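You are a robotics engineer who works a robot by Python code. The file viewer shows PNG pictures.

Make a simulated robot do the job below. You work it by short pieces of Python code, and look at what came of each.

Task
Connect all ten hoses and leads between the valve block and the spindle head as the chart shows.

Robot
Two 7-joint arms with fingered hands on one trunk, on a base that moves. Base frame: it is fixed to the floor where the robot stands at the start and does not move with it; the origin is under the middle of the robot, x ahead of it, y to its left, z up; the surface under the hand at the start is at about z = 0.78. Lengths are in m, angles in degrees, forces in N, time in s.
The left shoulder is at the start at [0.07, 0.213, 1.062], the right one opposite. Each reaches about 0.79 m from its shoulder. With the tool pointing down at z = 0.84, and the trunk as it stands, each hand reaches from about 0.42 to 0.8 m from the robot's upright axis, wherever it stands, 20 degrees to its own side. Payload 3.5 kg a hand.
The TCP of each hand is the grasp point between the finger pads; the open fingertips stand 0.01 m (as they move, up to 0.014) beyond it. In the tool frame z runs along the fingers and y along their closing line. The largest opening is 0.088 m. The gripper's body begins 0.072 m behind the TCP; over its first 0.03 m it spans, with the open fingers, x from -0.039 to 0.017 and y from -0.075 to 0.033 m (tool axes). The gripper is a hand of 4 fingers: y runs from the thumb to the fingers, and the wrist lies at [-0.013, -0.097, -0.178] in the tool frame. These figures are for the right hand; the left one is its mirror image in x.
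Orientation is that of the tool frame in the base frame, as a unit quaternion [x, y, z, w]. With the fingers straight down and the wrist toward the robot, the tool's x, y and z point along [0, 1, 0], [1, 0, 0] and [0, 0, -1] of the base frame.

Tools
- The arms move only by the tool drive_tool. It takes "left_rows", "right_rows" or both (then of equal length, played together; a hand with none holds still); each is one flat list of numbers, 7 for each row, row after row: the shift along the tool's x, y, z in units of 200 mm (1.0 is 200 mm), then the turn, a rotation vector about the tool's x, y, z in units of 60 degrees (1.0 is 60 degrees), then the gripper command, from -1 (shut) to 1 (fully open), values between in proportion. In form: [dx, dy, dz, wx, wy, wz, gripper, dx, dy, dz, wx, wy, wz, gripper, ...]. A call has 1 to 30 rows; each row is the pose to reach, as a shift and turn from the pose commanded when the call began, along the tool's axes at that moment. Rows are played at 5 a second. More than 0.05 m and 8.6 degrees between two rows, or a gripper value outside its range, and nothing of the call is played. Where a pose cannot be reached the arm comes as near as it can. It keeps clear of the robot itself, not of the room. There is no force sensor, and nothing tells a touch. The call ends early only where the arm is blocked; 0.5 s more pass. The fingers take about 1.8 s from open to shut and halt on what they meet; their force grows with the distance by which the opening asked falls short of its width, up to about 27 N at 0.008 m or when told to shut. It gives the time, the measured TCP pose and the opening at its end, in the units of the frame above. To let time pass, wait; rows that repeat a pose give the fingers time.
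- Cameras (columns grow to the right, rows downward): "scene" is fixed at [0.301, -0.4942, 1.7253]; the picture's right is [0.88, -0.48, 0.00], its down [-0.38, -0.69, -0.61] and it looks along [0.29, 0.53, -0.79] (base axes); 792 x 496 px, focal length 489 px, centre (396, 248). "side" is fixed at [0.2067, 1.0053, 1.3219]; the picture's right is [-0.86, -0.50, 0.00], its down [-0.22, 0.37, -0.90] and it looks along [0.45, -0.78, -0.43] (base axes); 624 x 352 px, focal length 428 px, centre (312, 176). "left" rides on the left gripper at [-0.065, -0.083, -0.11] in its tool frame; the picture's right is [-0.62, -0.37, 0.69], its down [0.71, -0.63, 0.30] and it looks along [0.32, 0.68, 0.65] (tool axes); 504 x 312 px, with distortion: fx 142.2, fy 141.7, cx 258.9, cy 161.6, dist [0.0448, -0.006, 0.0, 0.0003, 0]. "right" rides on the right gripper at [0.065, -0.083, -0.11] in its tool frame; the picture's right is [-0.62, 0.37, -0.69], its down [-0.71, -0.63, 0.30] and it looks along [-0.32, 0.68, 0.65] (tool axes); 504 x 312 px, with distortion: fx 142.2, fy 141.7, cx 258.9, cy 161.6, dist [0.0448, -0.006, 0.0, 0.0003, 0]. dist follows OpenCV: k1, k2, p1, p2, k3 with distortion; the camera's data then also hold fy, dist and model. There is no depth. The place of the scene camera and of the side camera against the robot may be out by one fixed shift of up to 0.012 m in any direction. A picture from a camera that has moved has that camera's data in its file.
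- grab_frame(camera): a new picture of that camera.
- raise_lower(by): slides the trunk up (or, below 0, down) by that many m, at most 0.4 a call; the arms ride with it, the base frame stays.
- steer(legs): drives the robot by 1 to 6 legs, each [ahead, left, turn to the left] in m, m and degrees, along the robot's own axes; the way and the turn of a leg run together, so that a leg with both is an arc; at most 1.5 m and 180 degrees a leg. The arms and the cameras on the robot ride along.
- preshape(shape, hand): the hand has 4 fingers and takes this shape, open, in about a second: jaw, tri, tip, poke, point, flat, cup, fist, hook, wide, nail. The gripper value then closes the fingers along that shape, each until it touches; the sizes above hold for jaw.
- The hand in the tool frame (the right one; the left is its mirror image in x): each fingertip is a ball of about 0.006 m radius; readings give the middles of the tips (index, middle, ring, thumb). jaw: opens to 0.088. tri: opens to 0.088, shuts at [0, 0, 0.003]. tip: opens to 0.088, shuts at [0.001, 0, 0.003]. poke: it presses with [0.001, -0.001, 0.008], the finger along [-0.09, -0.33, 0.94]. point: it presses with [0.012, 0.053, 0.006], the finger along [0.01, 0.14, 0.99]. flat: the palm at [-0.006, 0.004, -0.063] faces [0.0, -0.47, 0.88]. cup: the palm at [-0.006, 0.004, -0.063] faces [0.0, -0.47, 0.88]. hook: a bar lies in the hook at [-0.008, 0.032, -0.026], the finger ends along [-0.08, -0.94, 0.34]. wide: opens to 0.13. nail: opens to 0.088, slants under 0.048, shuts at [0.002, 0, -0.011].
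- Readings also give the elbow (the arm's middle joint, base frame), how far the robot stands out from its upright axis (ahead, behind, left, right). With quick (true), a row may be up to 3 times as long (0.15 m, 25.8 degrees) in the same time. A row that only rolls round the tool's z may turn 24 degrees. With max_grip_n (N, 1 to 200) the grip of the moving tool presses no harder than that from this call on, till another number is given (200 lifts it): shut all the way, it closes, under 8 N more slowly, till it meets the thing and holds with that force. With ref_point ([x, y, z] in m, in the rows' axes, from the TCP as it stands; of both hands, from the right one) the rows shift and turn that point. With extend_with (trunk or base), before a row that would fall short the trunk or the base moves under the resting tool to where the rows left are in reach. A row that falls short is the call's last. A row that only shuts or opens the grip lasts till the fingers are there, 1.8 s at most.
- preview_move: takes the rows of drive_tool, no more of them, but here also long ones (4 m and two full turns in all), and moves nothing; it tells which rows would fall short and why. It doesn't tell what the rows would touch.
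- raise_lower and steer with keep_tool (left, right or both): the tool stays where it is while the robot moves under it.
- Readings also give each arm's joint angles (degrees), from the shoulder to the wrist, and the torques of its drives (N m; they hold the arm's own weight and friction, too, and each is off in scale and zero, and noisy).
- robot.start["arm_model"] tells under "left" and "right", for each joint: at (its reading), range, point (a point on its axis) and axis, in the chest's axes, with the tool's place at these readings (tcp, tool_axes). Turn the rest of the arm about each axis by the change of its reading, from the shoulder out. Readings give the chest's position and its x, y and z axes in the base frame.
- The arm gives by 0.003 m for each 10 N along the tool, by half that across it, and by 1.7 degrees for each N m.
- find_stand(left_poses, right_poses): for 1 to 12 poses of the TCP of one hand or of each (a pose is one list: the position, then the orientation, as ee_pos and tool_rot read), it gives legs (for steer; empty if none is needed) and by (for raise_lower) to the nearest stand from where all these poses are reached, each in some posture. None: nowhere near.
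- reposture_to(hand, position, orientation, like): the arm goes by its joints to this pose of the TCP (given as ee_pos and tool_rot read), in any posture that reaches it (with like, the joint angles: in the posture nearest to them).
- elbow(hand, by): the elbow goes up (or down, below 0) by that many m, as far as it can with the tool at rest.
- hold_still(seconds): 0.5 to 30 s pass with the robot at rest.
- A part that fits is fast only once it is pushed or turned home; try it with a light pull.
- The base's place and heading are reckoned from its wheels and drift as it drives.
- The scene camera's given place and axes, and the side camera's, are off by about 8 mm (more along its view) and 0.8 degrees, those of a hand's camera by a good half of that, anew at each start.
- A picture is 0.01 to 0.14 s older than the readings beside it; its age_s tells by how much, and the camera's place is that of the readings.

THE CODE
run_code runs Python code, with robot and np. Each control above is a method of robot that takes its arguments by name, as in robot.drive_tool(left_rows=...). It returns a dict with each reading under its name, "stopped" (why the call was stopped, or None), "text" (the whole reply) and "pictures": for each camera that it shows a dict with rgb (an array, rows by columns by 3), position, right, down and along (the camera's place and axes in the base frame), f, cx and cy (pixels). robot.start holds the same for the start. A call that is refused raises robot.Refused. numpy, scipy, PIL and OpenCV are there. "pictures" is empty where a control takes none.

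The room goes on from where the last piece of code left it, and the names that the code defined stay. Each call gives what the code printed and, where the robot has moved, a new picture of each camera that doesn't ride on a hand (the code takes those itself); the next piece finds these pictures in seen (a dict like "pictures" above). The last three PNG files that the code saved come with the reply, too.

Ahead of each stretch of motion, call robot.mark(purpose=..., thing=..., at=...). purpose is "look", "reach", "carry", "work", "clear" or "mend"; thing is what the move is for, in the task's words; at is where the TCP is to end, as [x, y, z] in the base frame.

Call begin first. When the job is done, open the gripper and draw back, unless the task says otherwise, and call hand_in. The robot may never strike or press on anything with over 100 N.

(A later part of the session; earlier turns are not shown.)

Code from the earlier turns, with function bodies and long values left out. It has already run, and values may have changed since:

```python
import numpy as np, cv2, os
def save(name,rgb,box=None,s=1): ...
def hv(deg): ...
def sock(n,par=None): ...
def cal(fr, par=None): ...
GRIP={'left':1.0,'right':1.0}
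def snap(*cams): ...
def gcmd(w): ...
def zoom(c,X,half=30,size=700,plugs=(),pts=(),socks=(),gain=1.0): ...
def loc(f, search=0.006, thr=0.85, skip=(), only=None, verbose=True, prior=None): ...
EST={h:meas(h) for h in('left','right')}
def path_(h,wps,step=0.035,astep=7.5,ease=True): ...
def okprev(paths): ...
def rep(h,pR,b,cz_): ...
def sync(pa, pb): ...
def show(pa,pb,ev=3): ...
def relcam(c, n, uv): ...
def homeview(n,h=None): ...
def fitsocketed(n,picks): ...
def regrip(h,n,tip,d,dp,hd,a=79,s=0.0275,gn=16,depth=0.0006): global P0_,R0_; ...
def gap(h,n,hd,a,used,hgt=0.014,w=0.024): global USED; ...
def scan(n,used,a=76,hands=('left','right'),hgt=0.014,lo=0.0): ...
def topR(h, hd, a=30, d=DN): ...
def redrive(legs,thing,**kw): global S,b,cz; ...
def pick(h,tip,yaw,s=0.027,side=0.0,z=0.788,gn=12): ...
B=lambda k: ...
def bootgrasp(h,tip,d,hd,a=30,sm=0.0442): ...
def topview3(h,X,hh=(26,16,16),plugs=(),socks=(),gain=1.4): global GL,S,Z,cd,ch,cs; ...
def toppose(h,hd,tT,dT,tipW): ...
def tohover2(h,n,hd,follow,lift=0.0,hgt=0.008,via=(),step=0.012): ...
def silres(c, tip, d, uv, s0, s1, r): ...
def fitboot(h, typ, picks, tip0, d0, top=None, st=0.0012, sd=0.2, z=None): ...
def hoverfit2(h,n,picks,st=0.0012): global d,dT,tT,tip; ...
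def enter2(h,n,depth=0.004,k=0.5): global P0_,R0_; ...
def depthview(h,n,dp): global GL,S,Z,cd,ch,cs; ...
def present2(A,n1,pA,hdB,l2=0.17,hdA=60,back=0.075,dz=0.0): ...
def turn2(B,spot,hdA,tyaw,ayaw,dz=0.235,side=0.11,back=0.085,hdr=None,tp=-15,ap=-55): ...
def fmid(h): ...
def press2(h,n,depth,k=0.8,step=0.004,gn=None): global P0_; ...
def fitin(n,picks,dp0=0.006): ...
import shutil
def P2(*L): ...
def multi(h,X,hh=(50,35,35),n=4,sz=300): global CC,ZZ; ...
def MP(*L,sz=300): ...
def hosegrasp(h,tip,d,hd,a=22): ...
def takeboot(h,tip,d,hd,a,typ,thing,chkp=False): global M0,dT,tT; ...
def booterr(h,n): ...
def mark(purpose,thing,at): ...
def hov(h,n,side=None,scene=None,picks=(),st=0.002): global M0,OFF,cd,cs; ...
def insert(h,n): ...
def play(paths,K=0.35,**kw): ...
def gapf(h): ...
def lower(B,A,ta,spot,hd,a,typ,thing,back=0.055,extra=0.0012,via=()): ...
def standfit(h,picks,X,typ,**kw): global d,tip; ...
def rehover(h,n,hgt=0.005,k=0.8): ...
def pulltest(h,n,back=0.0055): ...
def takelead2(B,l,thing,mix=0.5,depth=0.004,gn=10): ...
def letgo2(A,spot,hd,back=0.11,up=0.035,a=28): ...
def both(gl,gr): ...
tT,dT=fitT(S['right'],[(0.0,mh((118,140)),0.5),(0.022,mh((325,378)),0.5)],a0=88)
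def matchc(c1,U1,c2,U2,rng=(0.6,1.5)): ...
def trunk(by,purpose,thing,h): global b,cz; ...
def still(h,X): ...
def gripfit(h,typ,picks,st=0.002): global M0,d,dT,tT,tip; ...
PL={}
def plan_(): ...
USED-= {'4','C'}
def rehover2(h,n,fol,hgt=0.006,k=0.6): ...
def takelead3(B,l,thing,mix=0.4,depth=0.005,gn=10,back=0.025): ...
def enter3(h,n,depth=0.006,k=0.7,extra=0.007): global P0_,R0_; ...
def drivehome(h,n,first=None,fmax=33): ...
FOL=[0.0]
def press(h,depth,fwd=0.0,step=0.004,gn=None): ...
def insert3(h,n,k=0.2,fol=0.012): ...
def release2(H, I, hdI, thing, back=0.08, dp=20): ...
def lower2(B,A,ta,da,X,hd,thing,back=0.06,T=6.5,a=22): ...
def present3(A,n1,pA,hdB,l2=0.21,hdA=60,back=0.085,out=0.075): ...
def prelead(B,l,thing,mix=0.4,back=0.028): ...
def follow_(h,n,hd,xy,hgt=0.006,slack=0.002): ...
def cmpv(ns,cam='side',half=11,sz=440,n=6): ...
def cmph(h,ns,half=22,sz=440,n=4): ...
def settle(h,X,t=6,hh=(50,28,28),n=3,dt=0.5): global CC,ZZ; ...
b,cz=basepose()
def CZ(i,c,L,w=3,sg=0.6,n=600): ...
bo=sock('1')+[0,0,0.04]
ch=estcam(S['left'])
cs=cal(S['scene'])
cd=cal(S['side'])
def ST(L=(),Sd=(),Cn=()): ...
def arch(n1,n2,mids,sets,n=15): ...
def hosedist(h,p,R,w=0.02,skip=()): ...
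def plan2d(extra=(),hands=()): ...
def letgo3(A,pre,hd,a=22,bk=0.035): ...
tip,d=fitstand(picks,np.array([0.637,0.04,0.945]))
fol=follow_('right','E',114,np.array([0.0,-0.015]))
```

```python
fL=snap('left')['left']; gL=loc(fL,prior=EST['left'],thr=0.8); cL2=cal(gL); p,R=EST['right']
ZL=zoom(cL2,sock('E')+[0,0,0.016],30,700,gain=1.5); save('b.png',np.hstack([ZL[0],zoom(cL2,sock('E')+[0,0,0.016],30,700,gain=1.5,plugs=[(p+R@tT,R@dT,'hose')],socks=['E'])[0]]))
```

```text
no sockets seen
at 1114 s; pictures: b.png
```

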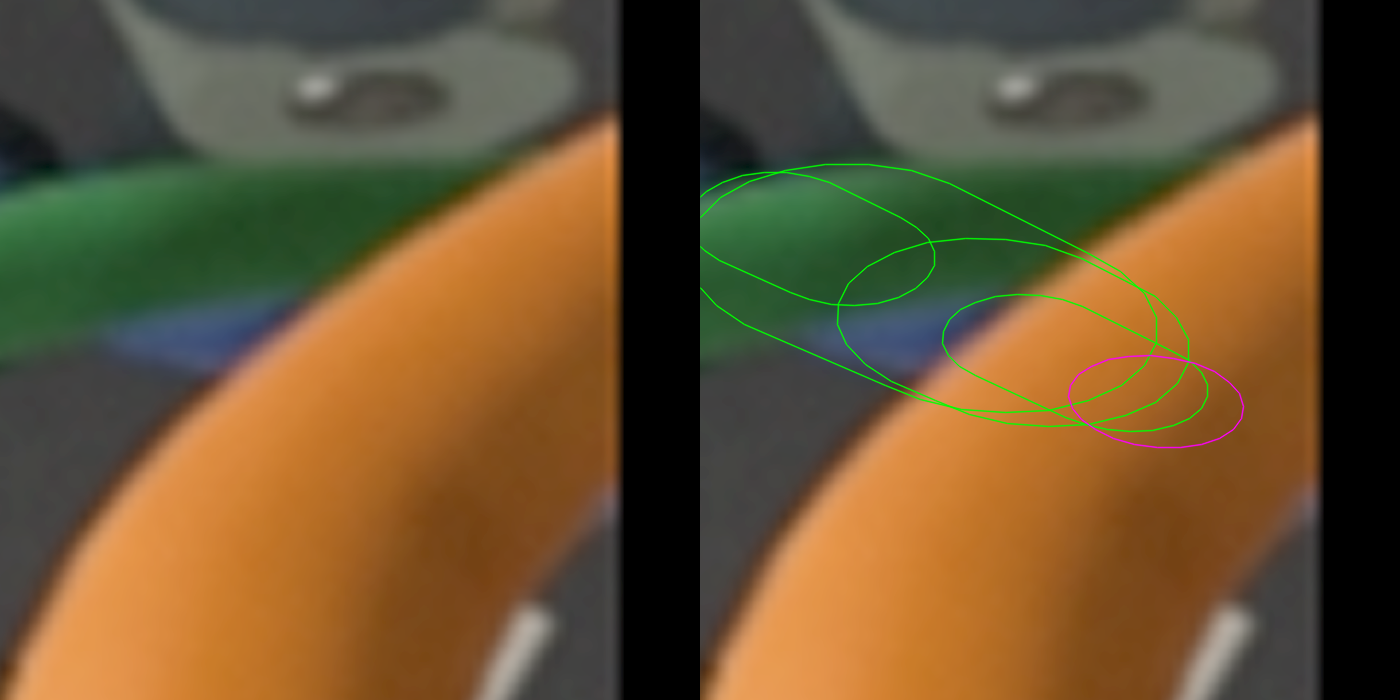

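```python
def avgcam(name,n=6):
    F=[snap(name)[name] for i in range(n)]; f=dict(F[0]); f['rgb']=np.mean([x['rgb'].astype(float) for x in F],0).round().astype(np.uint8); return f
ch['rgb']=avgcam('right')['rgb']; cs['rgb']=avgcam('scene')['rgb']; cd['rgb']=avgcam('side')['rgb']
X=sock('E')+[0,0,0.016]; Z=[zoom(c,X,k,600,gain=1.0) for c,k in zip((ch,cs,cd),(22,14,14))]
def stretch(im,lo,hi): return np.clip((im.astype(float)-lo)/(hi-lo)*255,0,255).astype(np.uint8)
save('a.png',np.hstack([stretch(Z[0][0],20,130),stretch(Z[1][0],10,120),stretch(Z[2][0],30,170)]))
```

```text
at 1114 s; pictures: a.png
```

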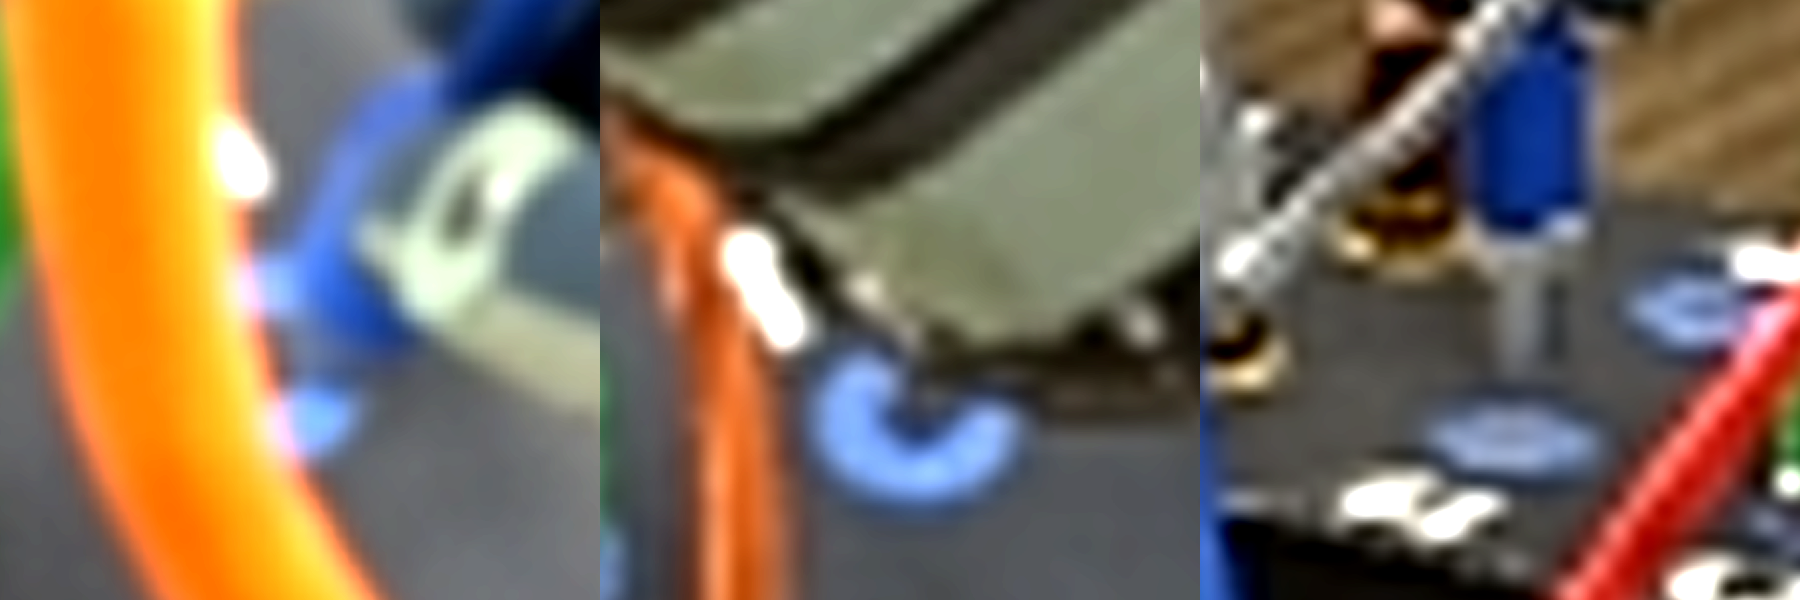

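```python
hov('right','E',side=(1514,438),scene=(918,425),picks=[(0,'s',345,140,0.6),(0,'s',312,215,0.6),(0,'s',298,285,0.6),(0,0.022,383,265,0.8),(1,None,940,375,0.7),(2,0.0,1529,372,0.5),(2,0.022,1527,222,0.5),(2,None,1536,90,0.5)],st=0.0015)
```

```text
res [ 0.2 -0.3  0.1  0.   0.2 -0.3 -0.6 -0.6  0.9 -0.9 -0.5  0.2 -0.1 -1.2  0.8] sd mm [0.9 1.2 0.8] deg [1.9 2.1] d [-0.001 -0.081 -0.997]
offset mm [ 1.3 -4.8  6.3] tipT [-24.9  -2.   49.2] dT [-0.47 -0.04  0.88]
at 1114 s; pictures: a.png, c.png
```

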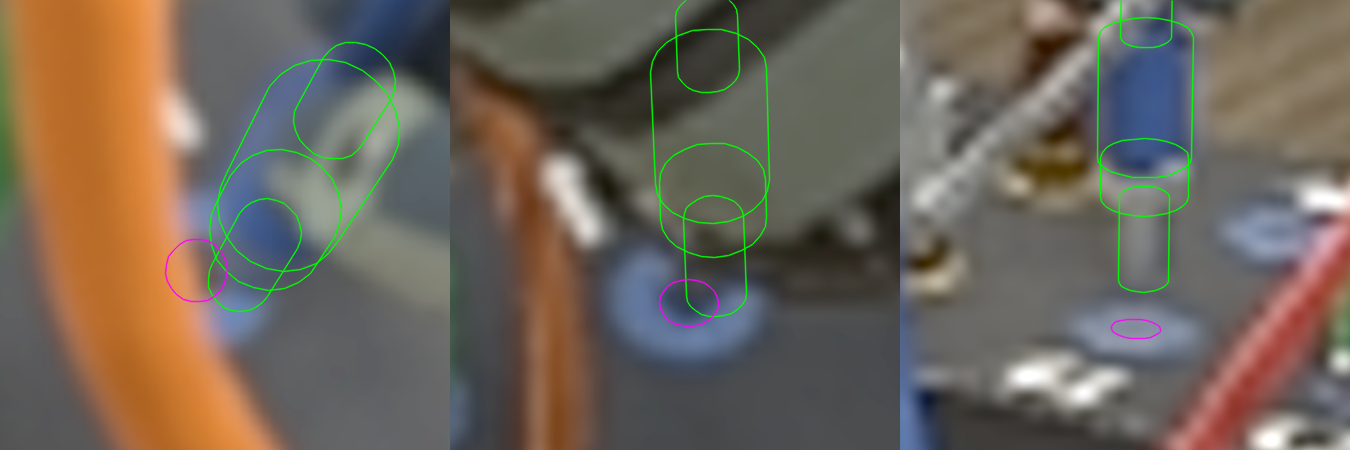

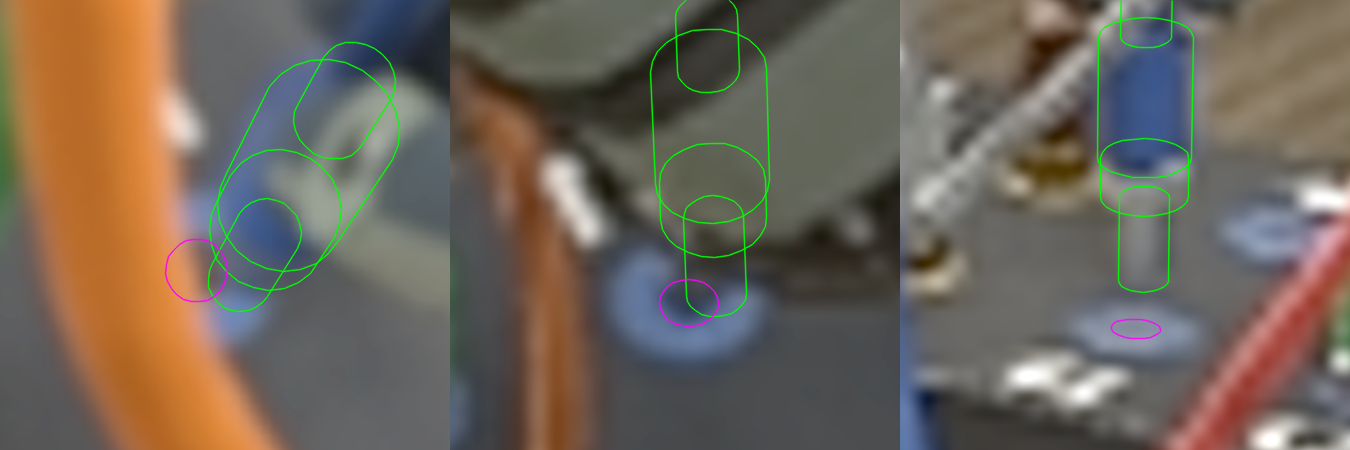

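```python
p,R=EST['right']; tT=tT+R.T@np.array([-0.0005,0.0006,0]); 
rehover2('right','E',np.array([0,0.0,-0.003]),hgt=0.0035,k=0.3)
```

```text
right at [0.6347 0.0676 0.9558] err mm [-0.9 -0.5  0.7] deg [ 0.2 -0.1 -0.1] open 0.0 q [116   2  13  96 -21  10 -13] t 1115.2
left at [0.6911 0.1302 1.097 ] err mm [-0.4  0.6  0.1] deg [-0.  -0.1  0.1] open 0.0001 q [129  14  43 110  33  31 -32] t 1115.2
loc right ['3'] shift mm [ 0.7 -0.   0.1] deg [ 0.   -0.02 -0.02] rms px 0.03
[[0.0077, 0.0071, 0.0046], [-0.0067, 0.0064, 0.0032], [-0.0205, -0.0054, -0.0467], [0.0001, -0.0082, 0.003]]
at 1115 s; pictures: scene, side, a.png
```

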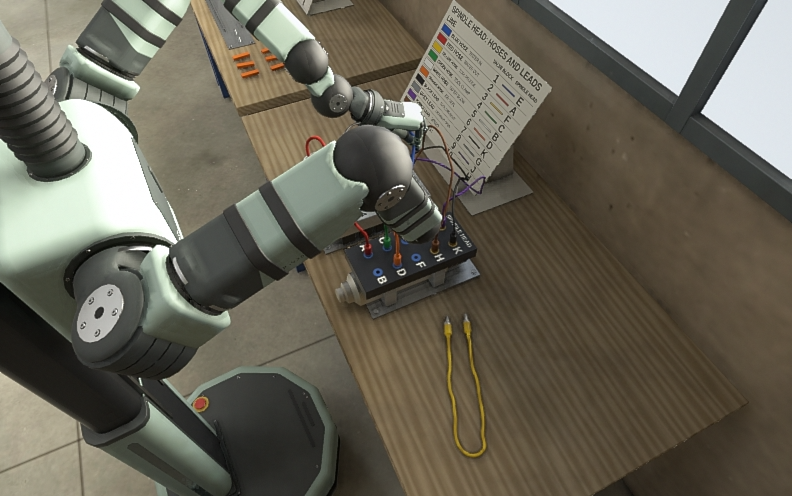

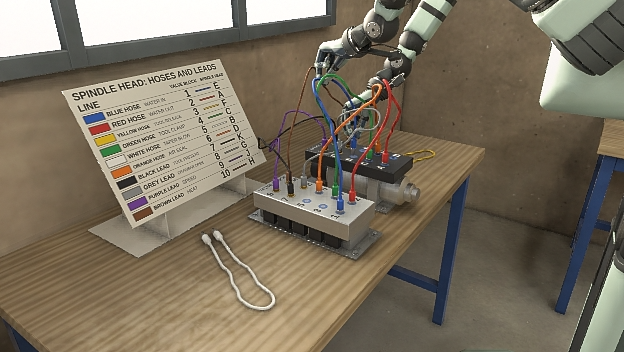

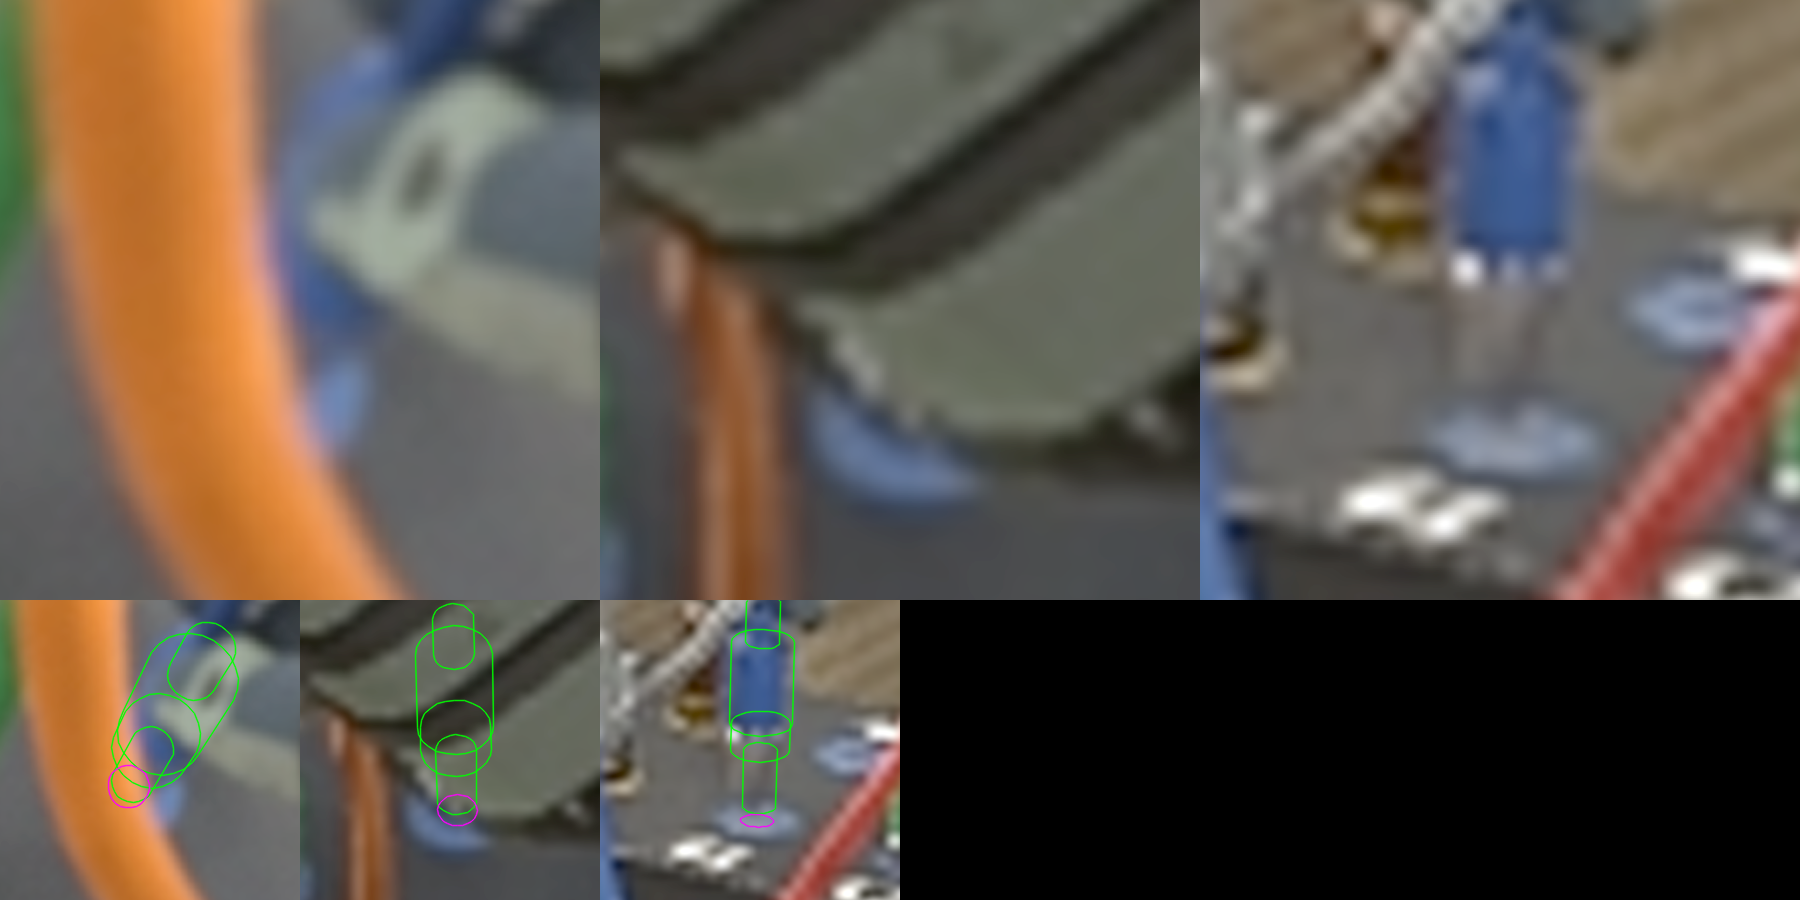

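```python
ch['rgb']=avgcam('right')['rgb']; cd['rgb']=avgcam('side')['rgb']
X=sock('E')+[0,0,0.016]; Zs=[zoom(c,X,k,600,gain=1.0) for c,k in zip((ch,cs,cd),(22,14,14))]
th=np.linspace(0,2*np.pi,24,endpoint=False); ringp=list(sock('E')+0.0102*np.c_[np.cos(th),np.sin(th),0*th])
save('a.png',np.hstack([stretch(Zs[0][0],20,130),stretch(zoom(ch,X,22,600,pts=ringp)[0],20,130),stretch(Zs[2][0],40,140)]))
```

```text
at 1115 s; pictures: a.png
```

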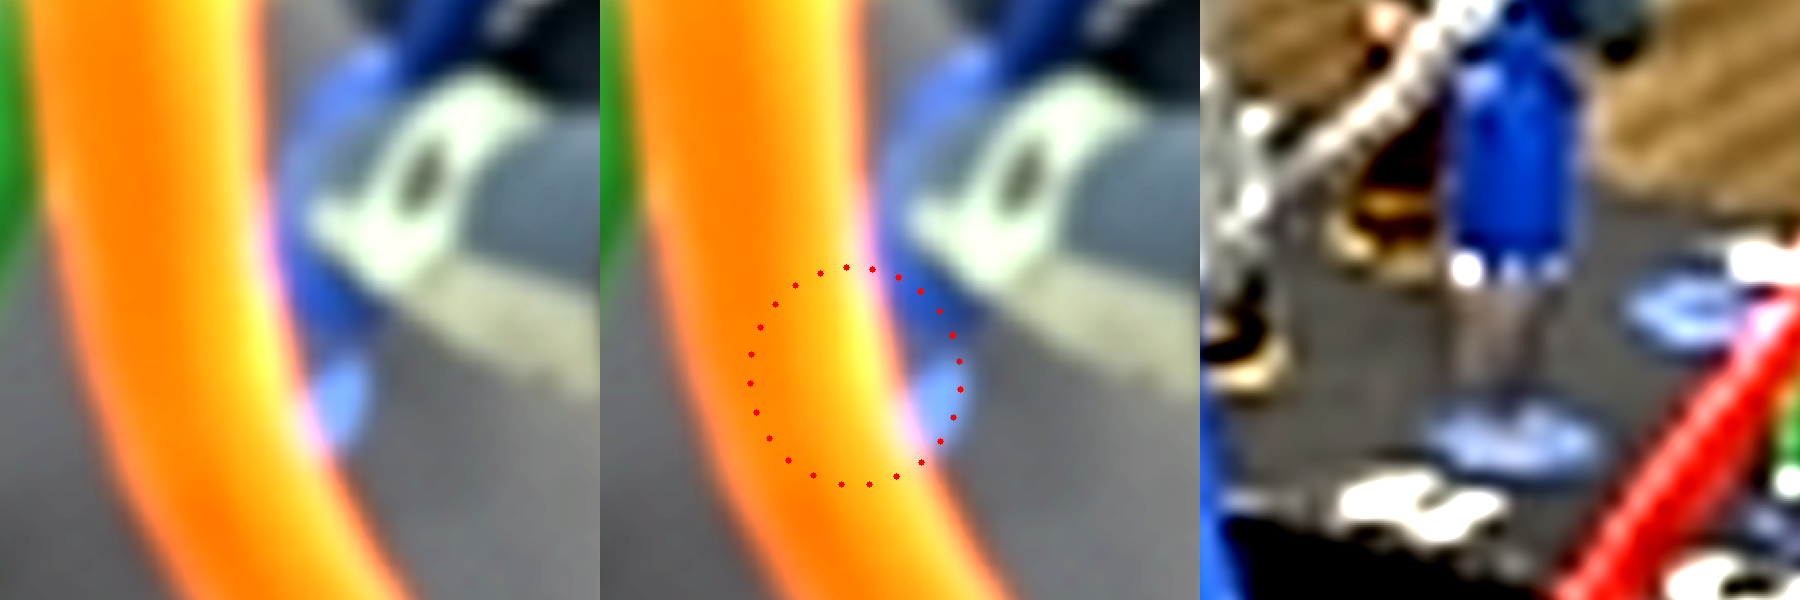

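```python
ch=relcam(ch,'E',Z[0][1]((263,378)))
hov('right','E',side=(1514,439),picks=[(0,'s',308,105,0.6),(0,'s',283,160,0.6),(0,0.022,312,252,1.0),(2,None,1499,385,0.7),(2,0.022,1511,250,0.5),(2,0.043,1517,78,0.5)],st=0.0015)
```

```text
res [ 0.1 -0.1 -0.1  0.   0.3 -0.6  0.7 -0.1 -0.4  0.  -0.2  0.2  0.4] sd mm [1.5 1.8 0.8] deg [2.7 2.5] d [-0.002  0.002 -1.   ]
offset mm [0.3 2.7 3.6] tipT [-22.   -1.1  50.9] dT [-0.42 -0.02  0.91]
at 1115 s; pictures: a.png, c.png
```

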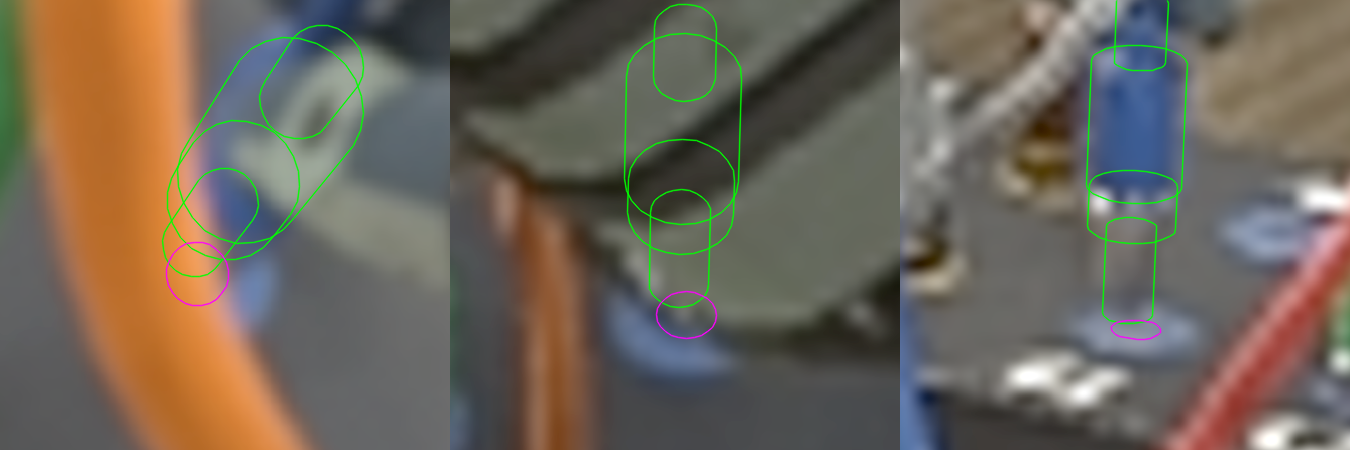

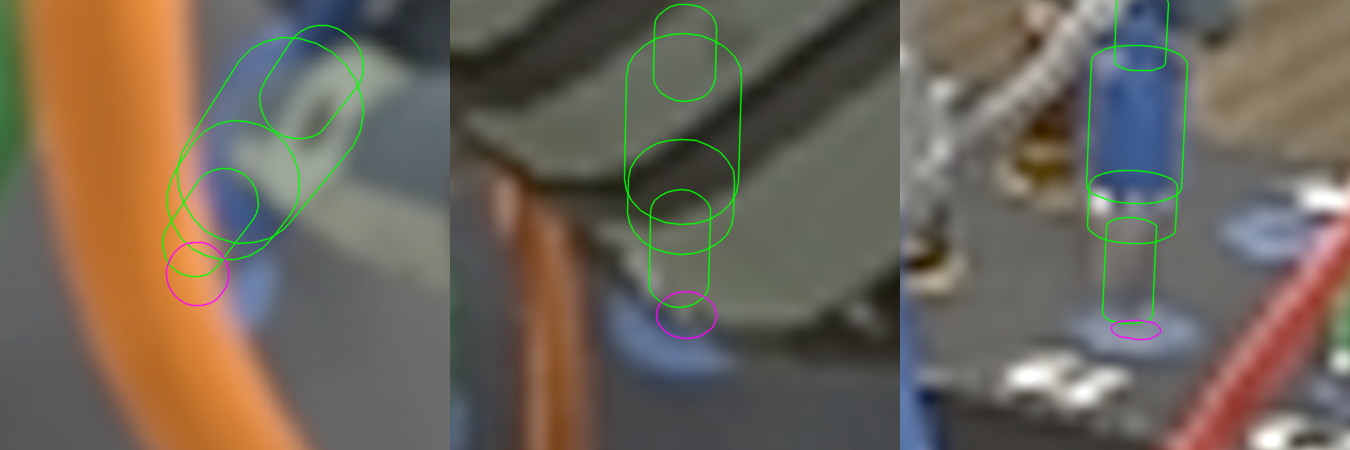

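```python
p,R=EST['right']; tT=tT+R.T@np.array([0,-0.0005,0])
enter3('right','E',k=0.0,extra=0); print(booterr('right','E')*1000)
```

```text
right at [0.6349 0.0656 0.9467] err mm [-0.8 -0.1  0.8] deg [ 0.1 -0.1 -0. ] open 0.003 q [114   2  13  96 -22  10 -14] t 1116.4
left at [0.6899 0.1276 1.0876] err mm [-1.1  0.   0.2] deg [-0.  -0.1  0. ] open 0.0001 q [128  14  43 110  32  33 -31] t 1116.4
force [ 0.6  0.1 -2.7] [[7.4, 6.4, 2.7], [-6.7, 6.4, 3.2], [0.5, -8.2, 2.1]]
loc right ['3'] shift mm [0.4 0.5 0.7] deg [ 0.04 -0.02 -0.01] rms px 0.04
[ 0.5222 -0.196  -4.5488]
at 1117 s; pictures: scene, side, a.png
```

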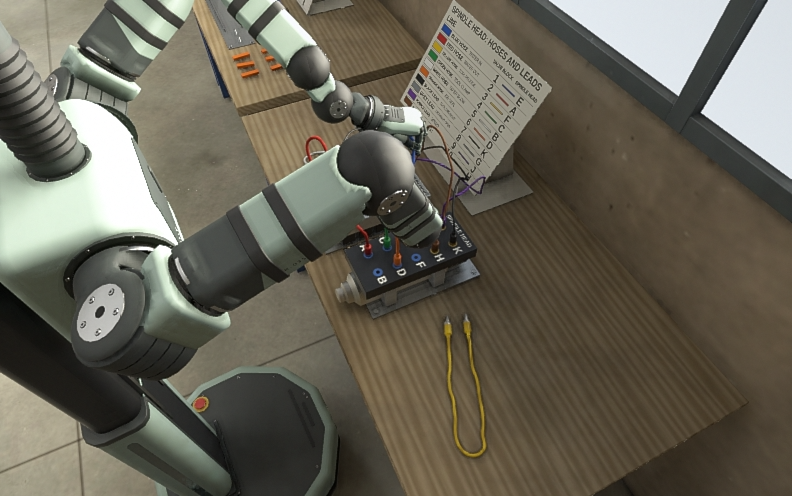

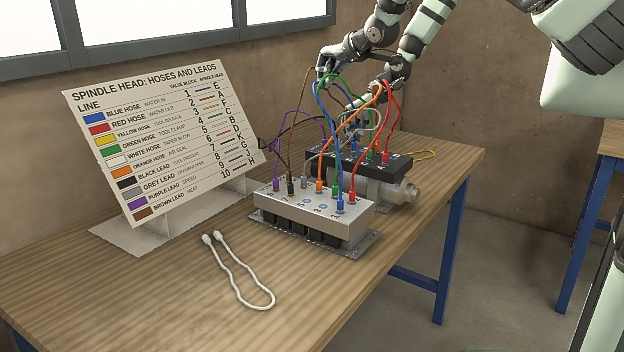

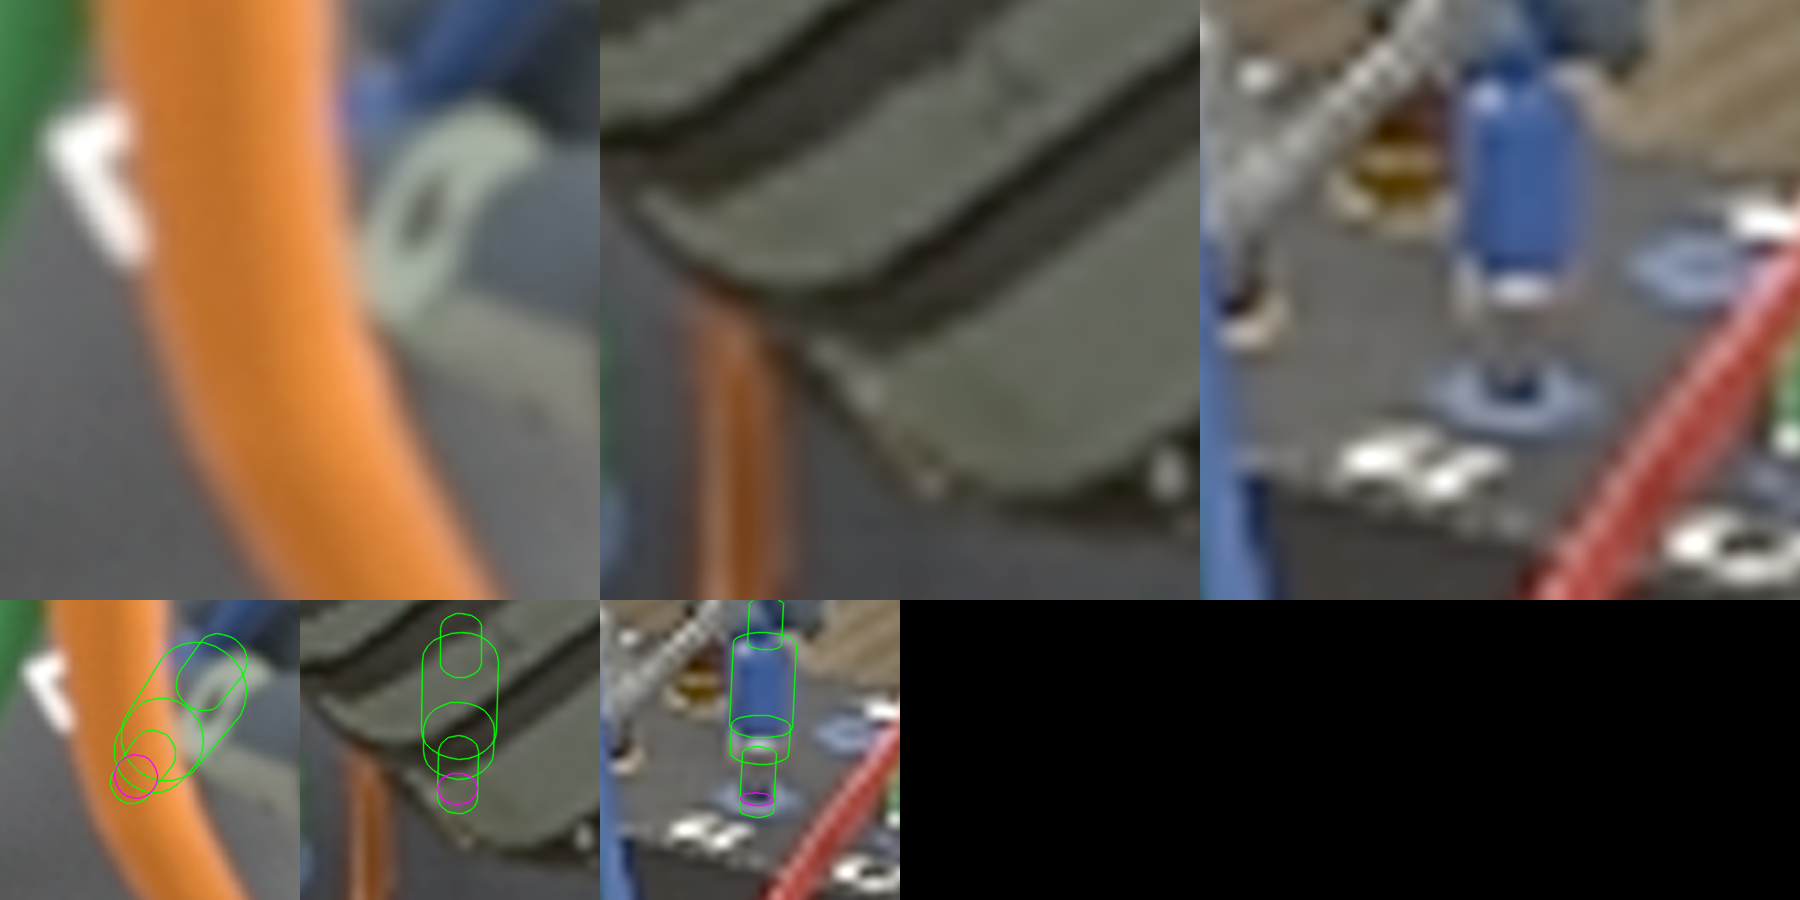

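```python
FOL[0]=0.010; drivehome('right','E')
```

```text
cmd 18 force [-1.  -0.4 -9.3] depth [-0.8  0.  13.1] open 0.0035 [[7.4, 6.4, 2.7], [-6.7, 6.4, 3.2], [0.5, -8.2, 2.1]] t 1117.7
   boot off / tip depth mm [  1.8   0.1 -12.4]
cmd 26 force [ -4.4  -0.7 -12.7] depth [-2.5  0.3 17.4] open 0.0 [[7.8, 6.6, 2.1], [-6.7, 6.4, 3.2], [0.4, -8.3, 3.0]] t 1119.1
   boot off / tip depth mm [  1.8  -0.2 -17. ]
cmd 33 force [ -3.9   0.6 -23.7] depth [-5.1 -0.4 18.8] open 0.004 [[6.7, 6.4, 3.0], [-7.0, 6.4, 1.3], [0.6, -9.3, 2.7]] t 1120.2
   boot off / tip depth mm [  2.6   0.1 -18.2]
bottomed
at 1120 s; pictures: scene, side, a.png
```

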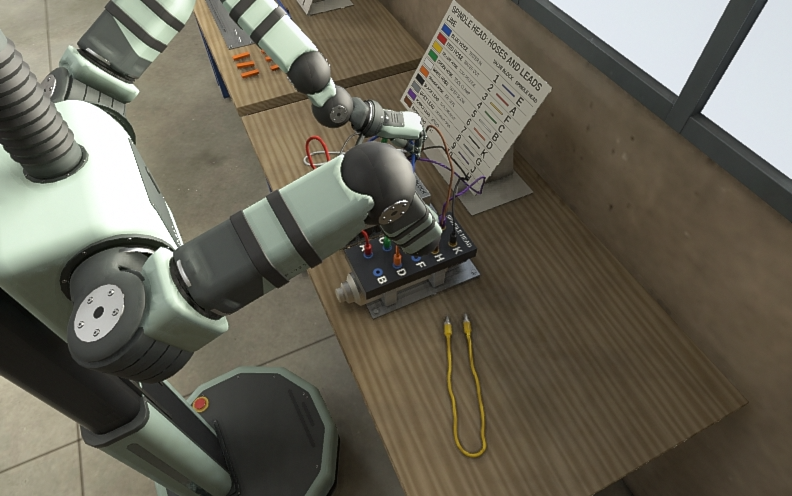

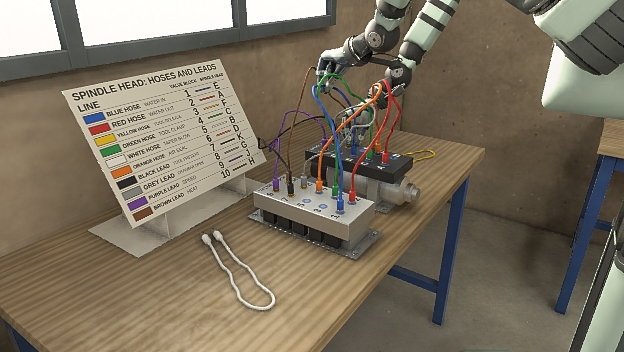

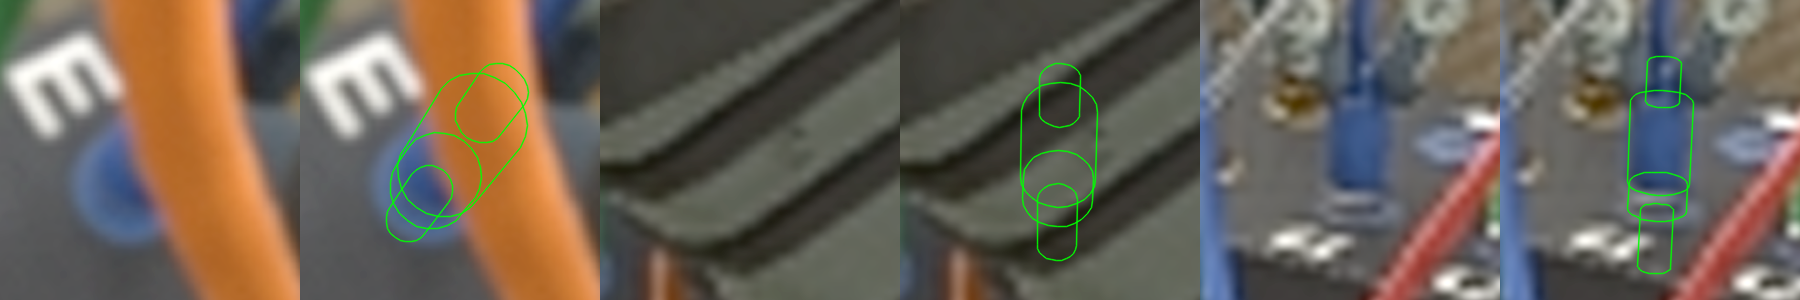

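```python
pulltest('right','E',back=0.007); shutil.copy('a.png','c.png')
S=snap(); X=np.array([0.63,0.12,1.04]); save('a.png',np.hstack([zoom(cal(S['side']),X,65,900,gain=1.3)[0],zoom(cal(S['scene']),X,90,900,gain=1.3)[0]]))
save('b.png',np.hstack([cv2.resize(S['left']['rgb'],None,fx=1.7,fy=1.7,interpolation=cv2.INTER_CUBIC),cv2.resize(S['right']['rgb'],None,fx=1.7,fy=1.7,interpolation=cv2.INTER_CUBIC)]))
```

```text
cmd 11 force [-1.6  1.   4.7] depth [ 0.7  0.2 11.4] open 0.0001 [[7.9, 9.0, 5.0], [-7.2, 11.0, 7.2], [-2.0, -2.9, 1.5]] t 1121.3
[  1.4898   1.1385 -12.4335]
at 1121 s; pictures: scene, side, c.png, a.png, b.png
```

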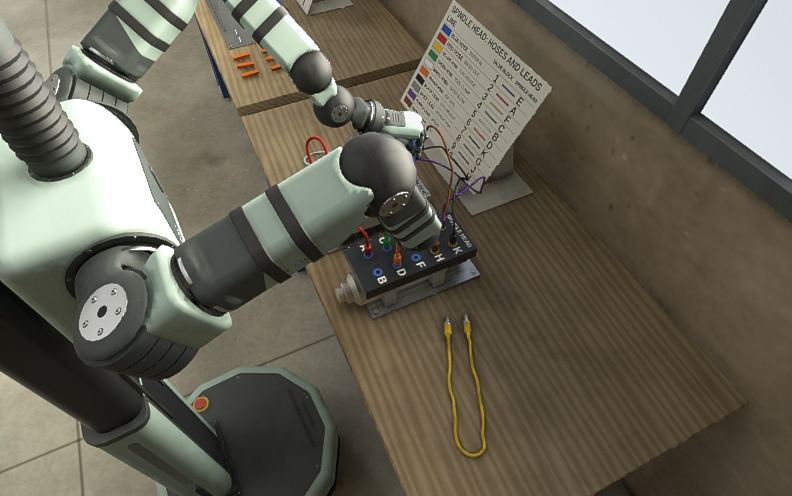

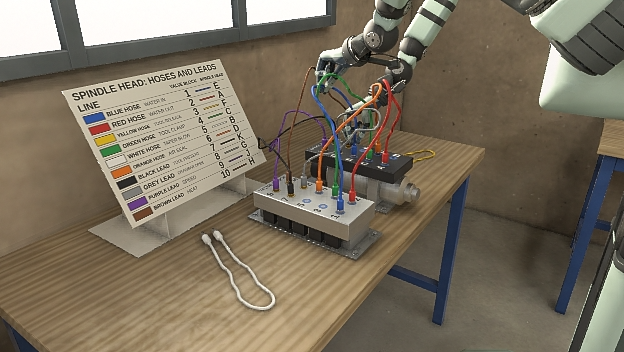

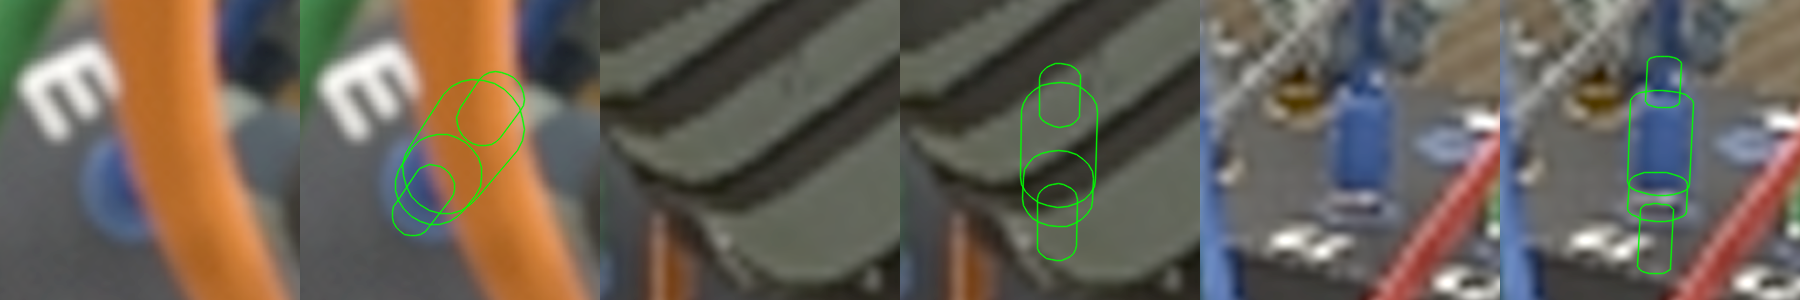

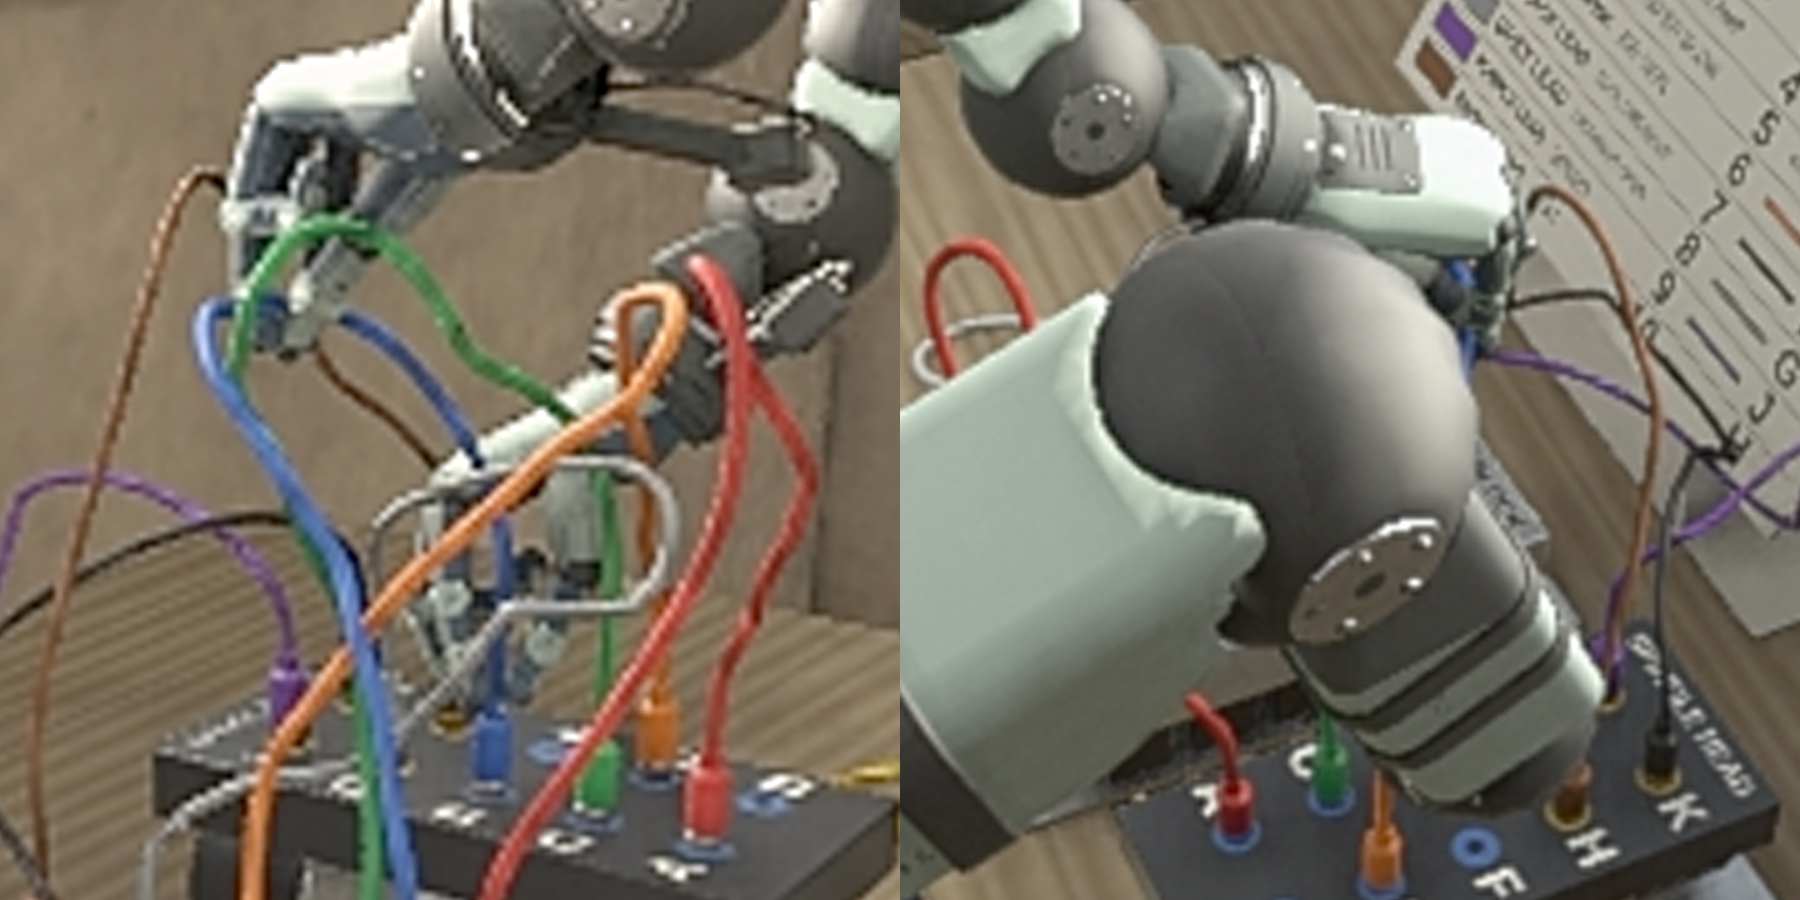

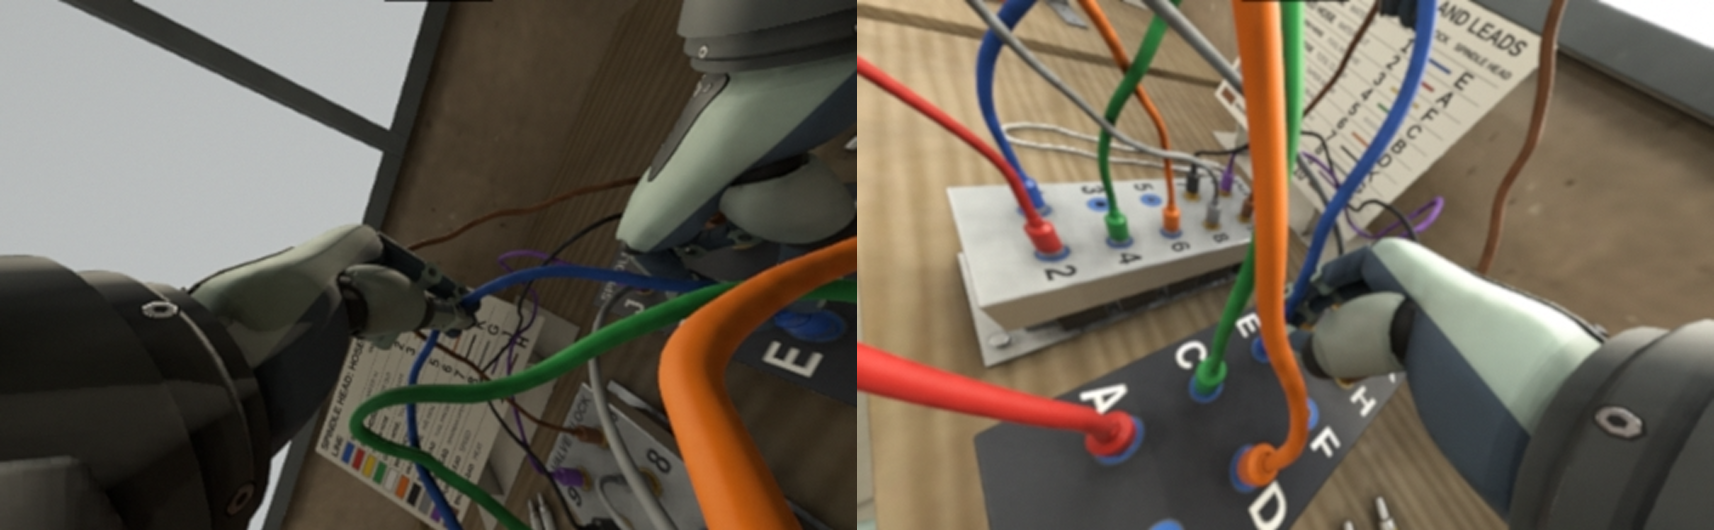

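```python
USED.add('E')
pL,RL=EST['left']; pr,Rr=EST['right']; print(RL[:,2],pr)
for s in (0,0.02,0.04,0.06,0.08,0.11):
    print(s,hosedist('left',pL-s*RL[:,2],RL,0.04)[:2],hosedist('right',pr-s*hv(95)+[0,0,0.4*s],Rr,0.022)[:3],rep('right',(pr-s*hv(95)+[0,0,0.4*s],Rr),b,cz))
print(PL['Y1'],PL['Y2'])
```

```text
[ 0.3912  0.1008 -0.9148] [0.6322 0.0659 0.9411]
0 [(0.006, 'green', 'th3'), (0.015, 'brown', 'idx1')] [(0.0, 'grey', 'idx2'), (-0.0, 'orange', 'th3'), (0.005, 'brown', 'knR')] m36 0.003 mid/E
0.02 [(0.005, 'green', 'th2'), (0.021, 'brown', 'idx1')] [(-0.002, 'brown', 'knR'), (0.005, 'orange', 'th1'), (0.014, 'grey', 'idx1')] m38 0.002 idx/E
0.04 [(0.01, 'green', 'th1'), (0.035, 'brown', 'idx1')] [(-0.004, 'brown', 'ringA'), (0.014, 'orange', 'th1'), (0.031, 'grey', 'idx1')] m39 -0.002 ringA/H
0.06 [(0.017, 'green', 'th1'), (0.048, 'brown', 'mid')] [(0.003, 'brown', 'idx2'), (0.029, 'orange', 'th'), (0.051, 'grey', 'idx1')] m40 0.007 idx1/H
0.08 [(0.028, 'green', 'th'), (0.064, 'brown', 'mid')] [(0.005, 'brown', 'idx1'), (0.046, 'orange', 'th'), (0.071, 'grey', 'idx')] m42 0.014 idx1/H
0.11 [(0.05, 'green', 'th'), (0.079, 'orange', 'th')] [(0.03, 'brown', 'idx1'), (0.075, 'orange', 'th'), (0.101, 'grey', 'idx')] m44 0.041 idx/H
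(array([ 0.6528, -0.0871,  0.7885]), np.float64(59.82891662221512)) (array([ 0.6906, -0.1026,  0.7885]), np.float64(61.32076155978805))
at 1121 s; pictures: none, as the robot has not moved
```

```python
gh,gi=gcmd(0.04),gcmd(0.02); g0=dict(GRIP); GRIP['left']=gh; GRIP['right']=gi
ph=path_('left',[(pL-0.04*RL[:,2]+[0.004,0,0],RL,None),(pL-0.10*RL[:,2]+[0.005,0.01,0.01],RL,None)],step=0.018)
pi_=path_('right',[(pr+[-0.003,-0.018,0.014],Rr,None),(pr+[-0.008,-0.045,0.032],Rr,None),(pr+[-0.01,-0.095,0.05],Rr,None)],step=0.016)
P={'left':ph,'right':pi_}; P['left'],P['right']=sync(ph,pi_); show(P['left'],P['right'],3)
print([hosedist('right',*x[:2],0.02)[0] for x in P['right']]); print([rep('right',x[:2],b,cz) for x in P['right']])
ok=okprev(P); GRIP.update(g0)
if ok:
    mark('clear','blue hose',pi_[-1][0]); both(gh,gi); play(P)
    S=snap(); X=np.array([0.63,0.14,1.04]); save('a.png',np.hstack([zoom(cal(S['side']),X,80,900,gain=1.3)[0],zoom(cal(S['scene']),X,90,900,gain=1.3)[0]]))
    save('b.png',np.hstack([cv2.resize(S['left']['rgb'],None,fx=1.7,fy=1.7,interpolation=cv2.INTER_CUBIC),cv2.resize(S['right']['rgb'],None,fx=1.7,fy=1.7,interpolation=cv2.INTER_CUBIC)]))
```

```text
0 [0.689 0.127 1.083] [0.631 0.061 0.945] d 0.163 L m35 e0.000 R m36 e0.000 gap 0.046 cam/cam
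3 [0.677 0.124 1.121] [0.625 0.028 0.969] d 0.187 L m32 e0.000 R m39 e0.000 gap 0.077 cam/cam
6 [0.663 0.125 1.163] [ 0.622 -0.012  0.987] d 0.227 L m29 e0.000 R m39 e0.000 gap 0.126 cam/cam
8 [0.657 0.128 1.179] [ 0.622 -0.029  0.991] d 0.247 L m28 e0.000 R m38 e0.000 gap 0.149 cam/cam
[(-0.002, 'orange', 'th2'), (-0.001, 'orange', 'th2'), (-0.0, 'orange', 'th1'), (0.008, 'orange', 'th'), (0.014, 'orange', 'th'), (0.021, 'brown', 'idx2'), (0.024, 'brown', 'idx1'), (0.029, 'brown', 'idx1'), (0.032, 'brown', 'idx1')]
['m37 0.001 idx/E', 'm37 -0.004 idx/E', 'm38 0.002 idx/E', 'm39 0.007 th1/D', 'm40 0.013 th/D', 'm40 0.022 th/D', 'm39 0.032 idx1/H', 'm39 0.038 idx1/H', 'm39 0.042 idx1/H']
0.0393 0.0189
left at [0.6575 0.1272 1.1803] err mm [ 0.7 -0.3  1.5] deg [0.3 0.3 0. ] open 0.0393 q [142  17  49 116  42  21 -26] t 1125.8
right at [ 0.6216 -0.0278  0.9905] err mm [-0.5  1.4 -0.6] deg [ 0.1 -0.  -0. ] open 0.0184 q [124  13   3 105 -29   3 -23] t 1125.8
at 1126 s; pictures: scene, side, a.png, b.png
```

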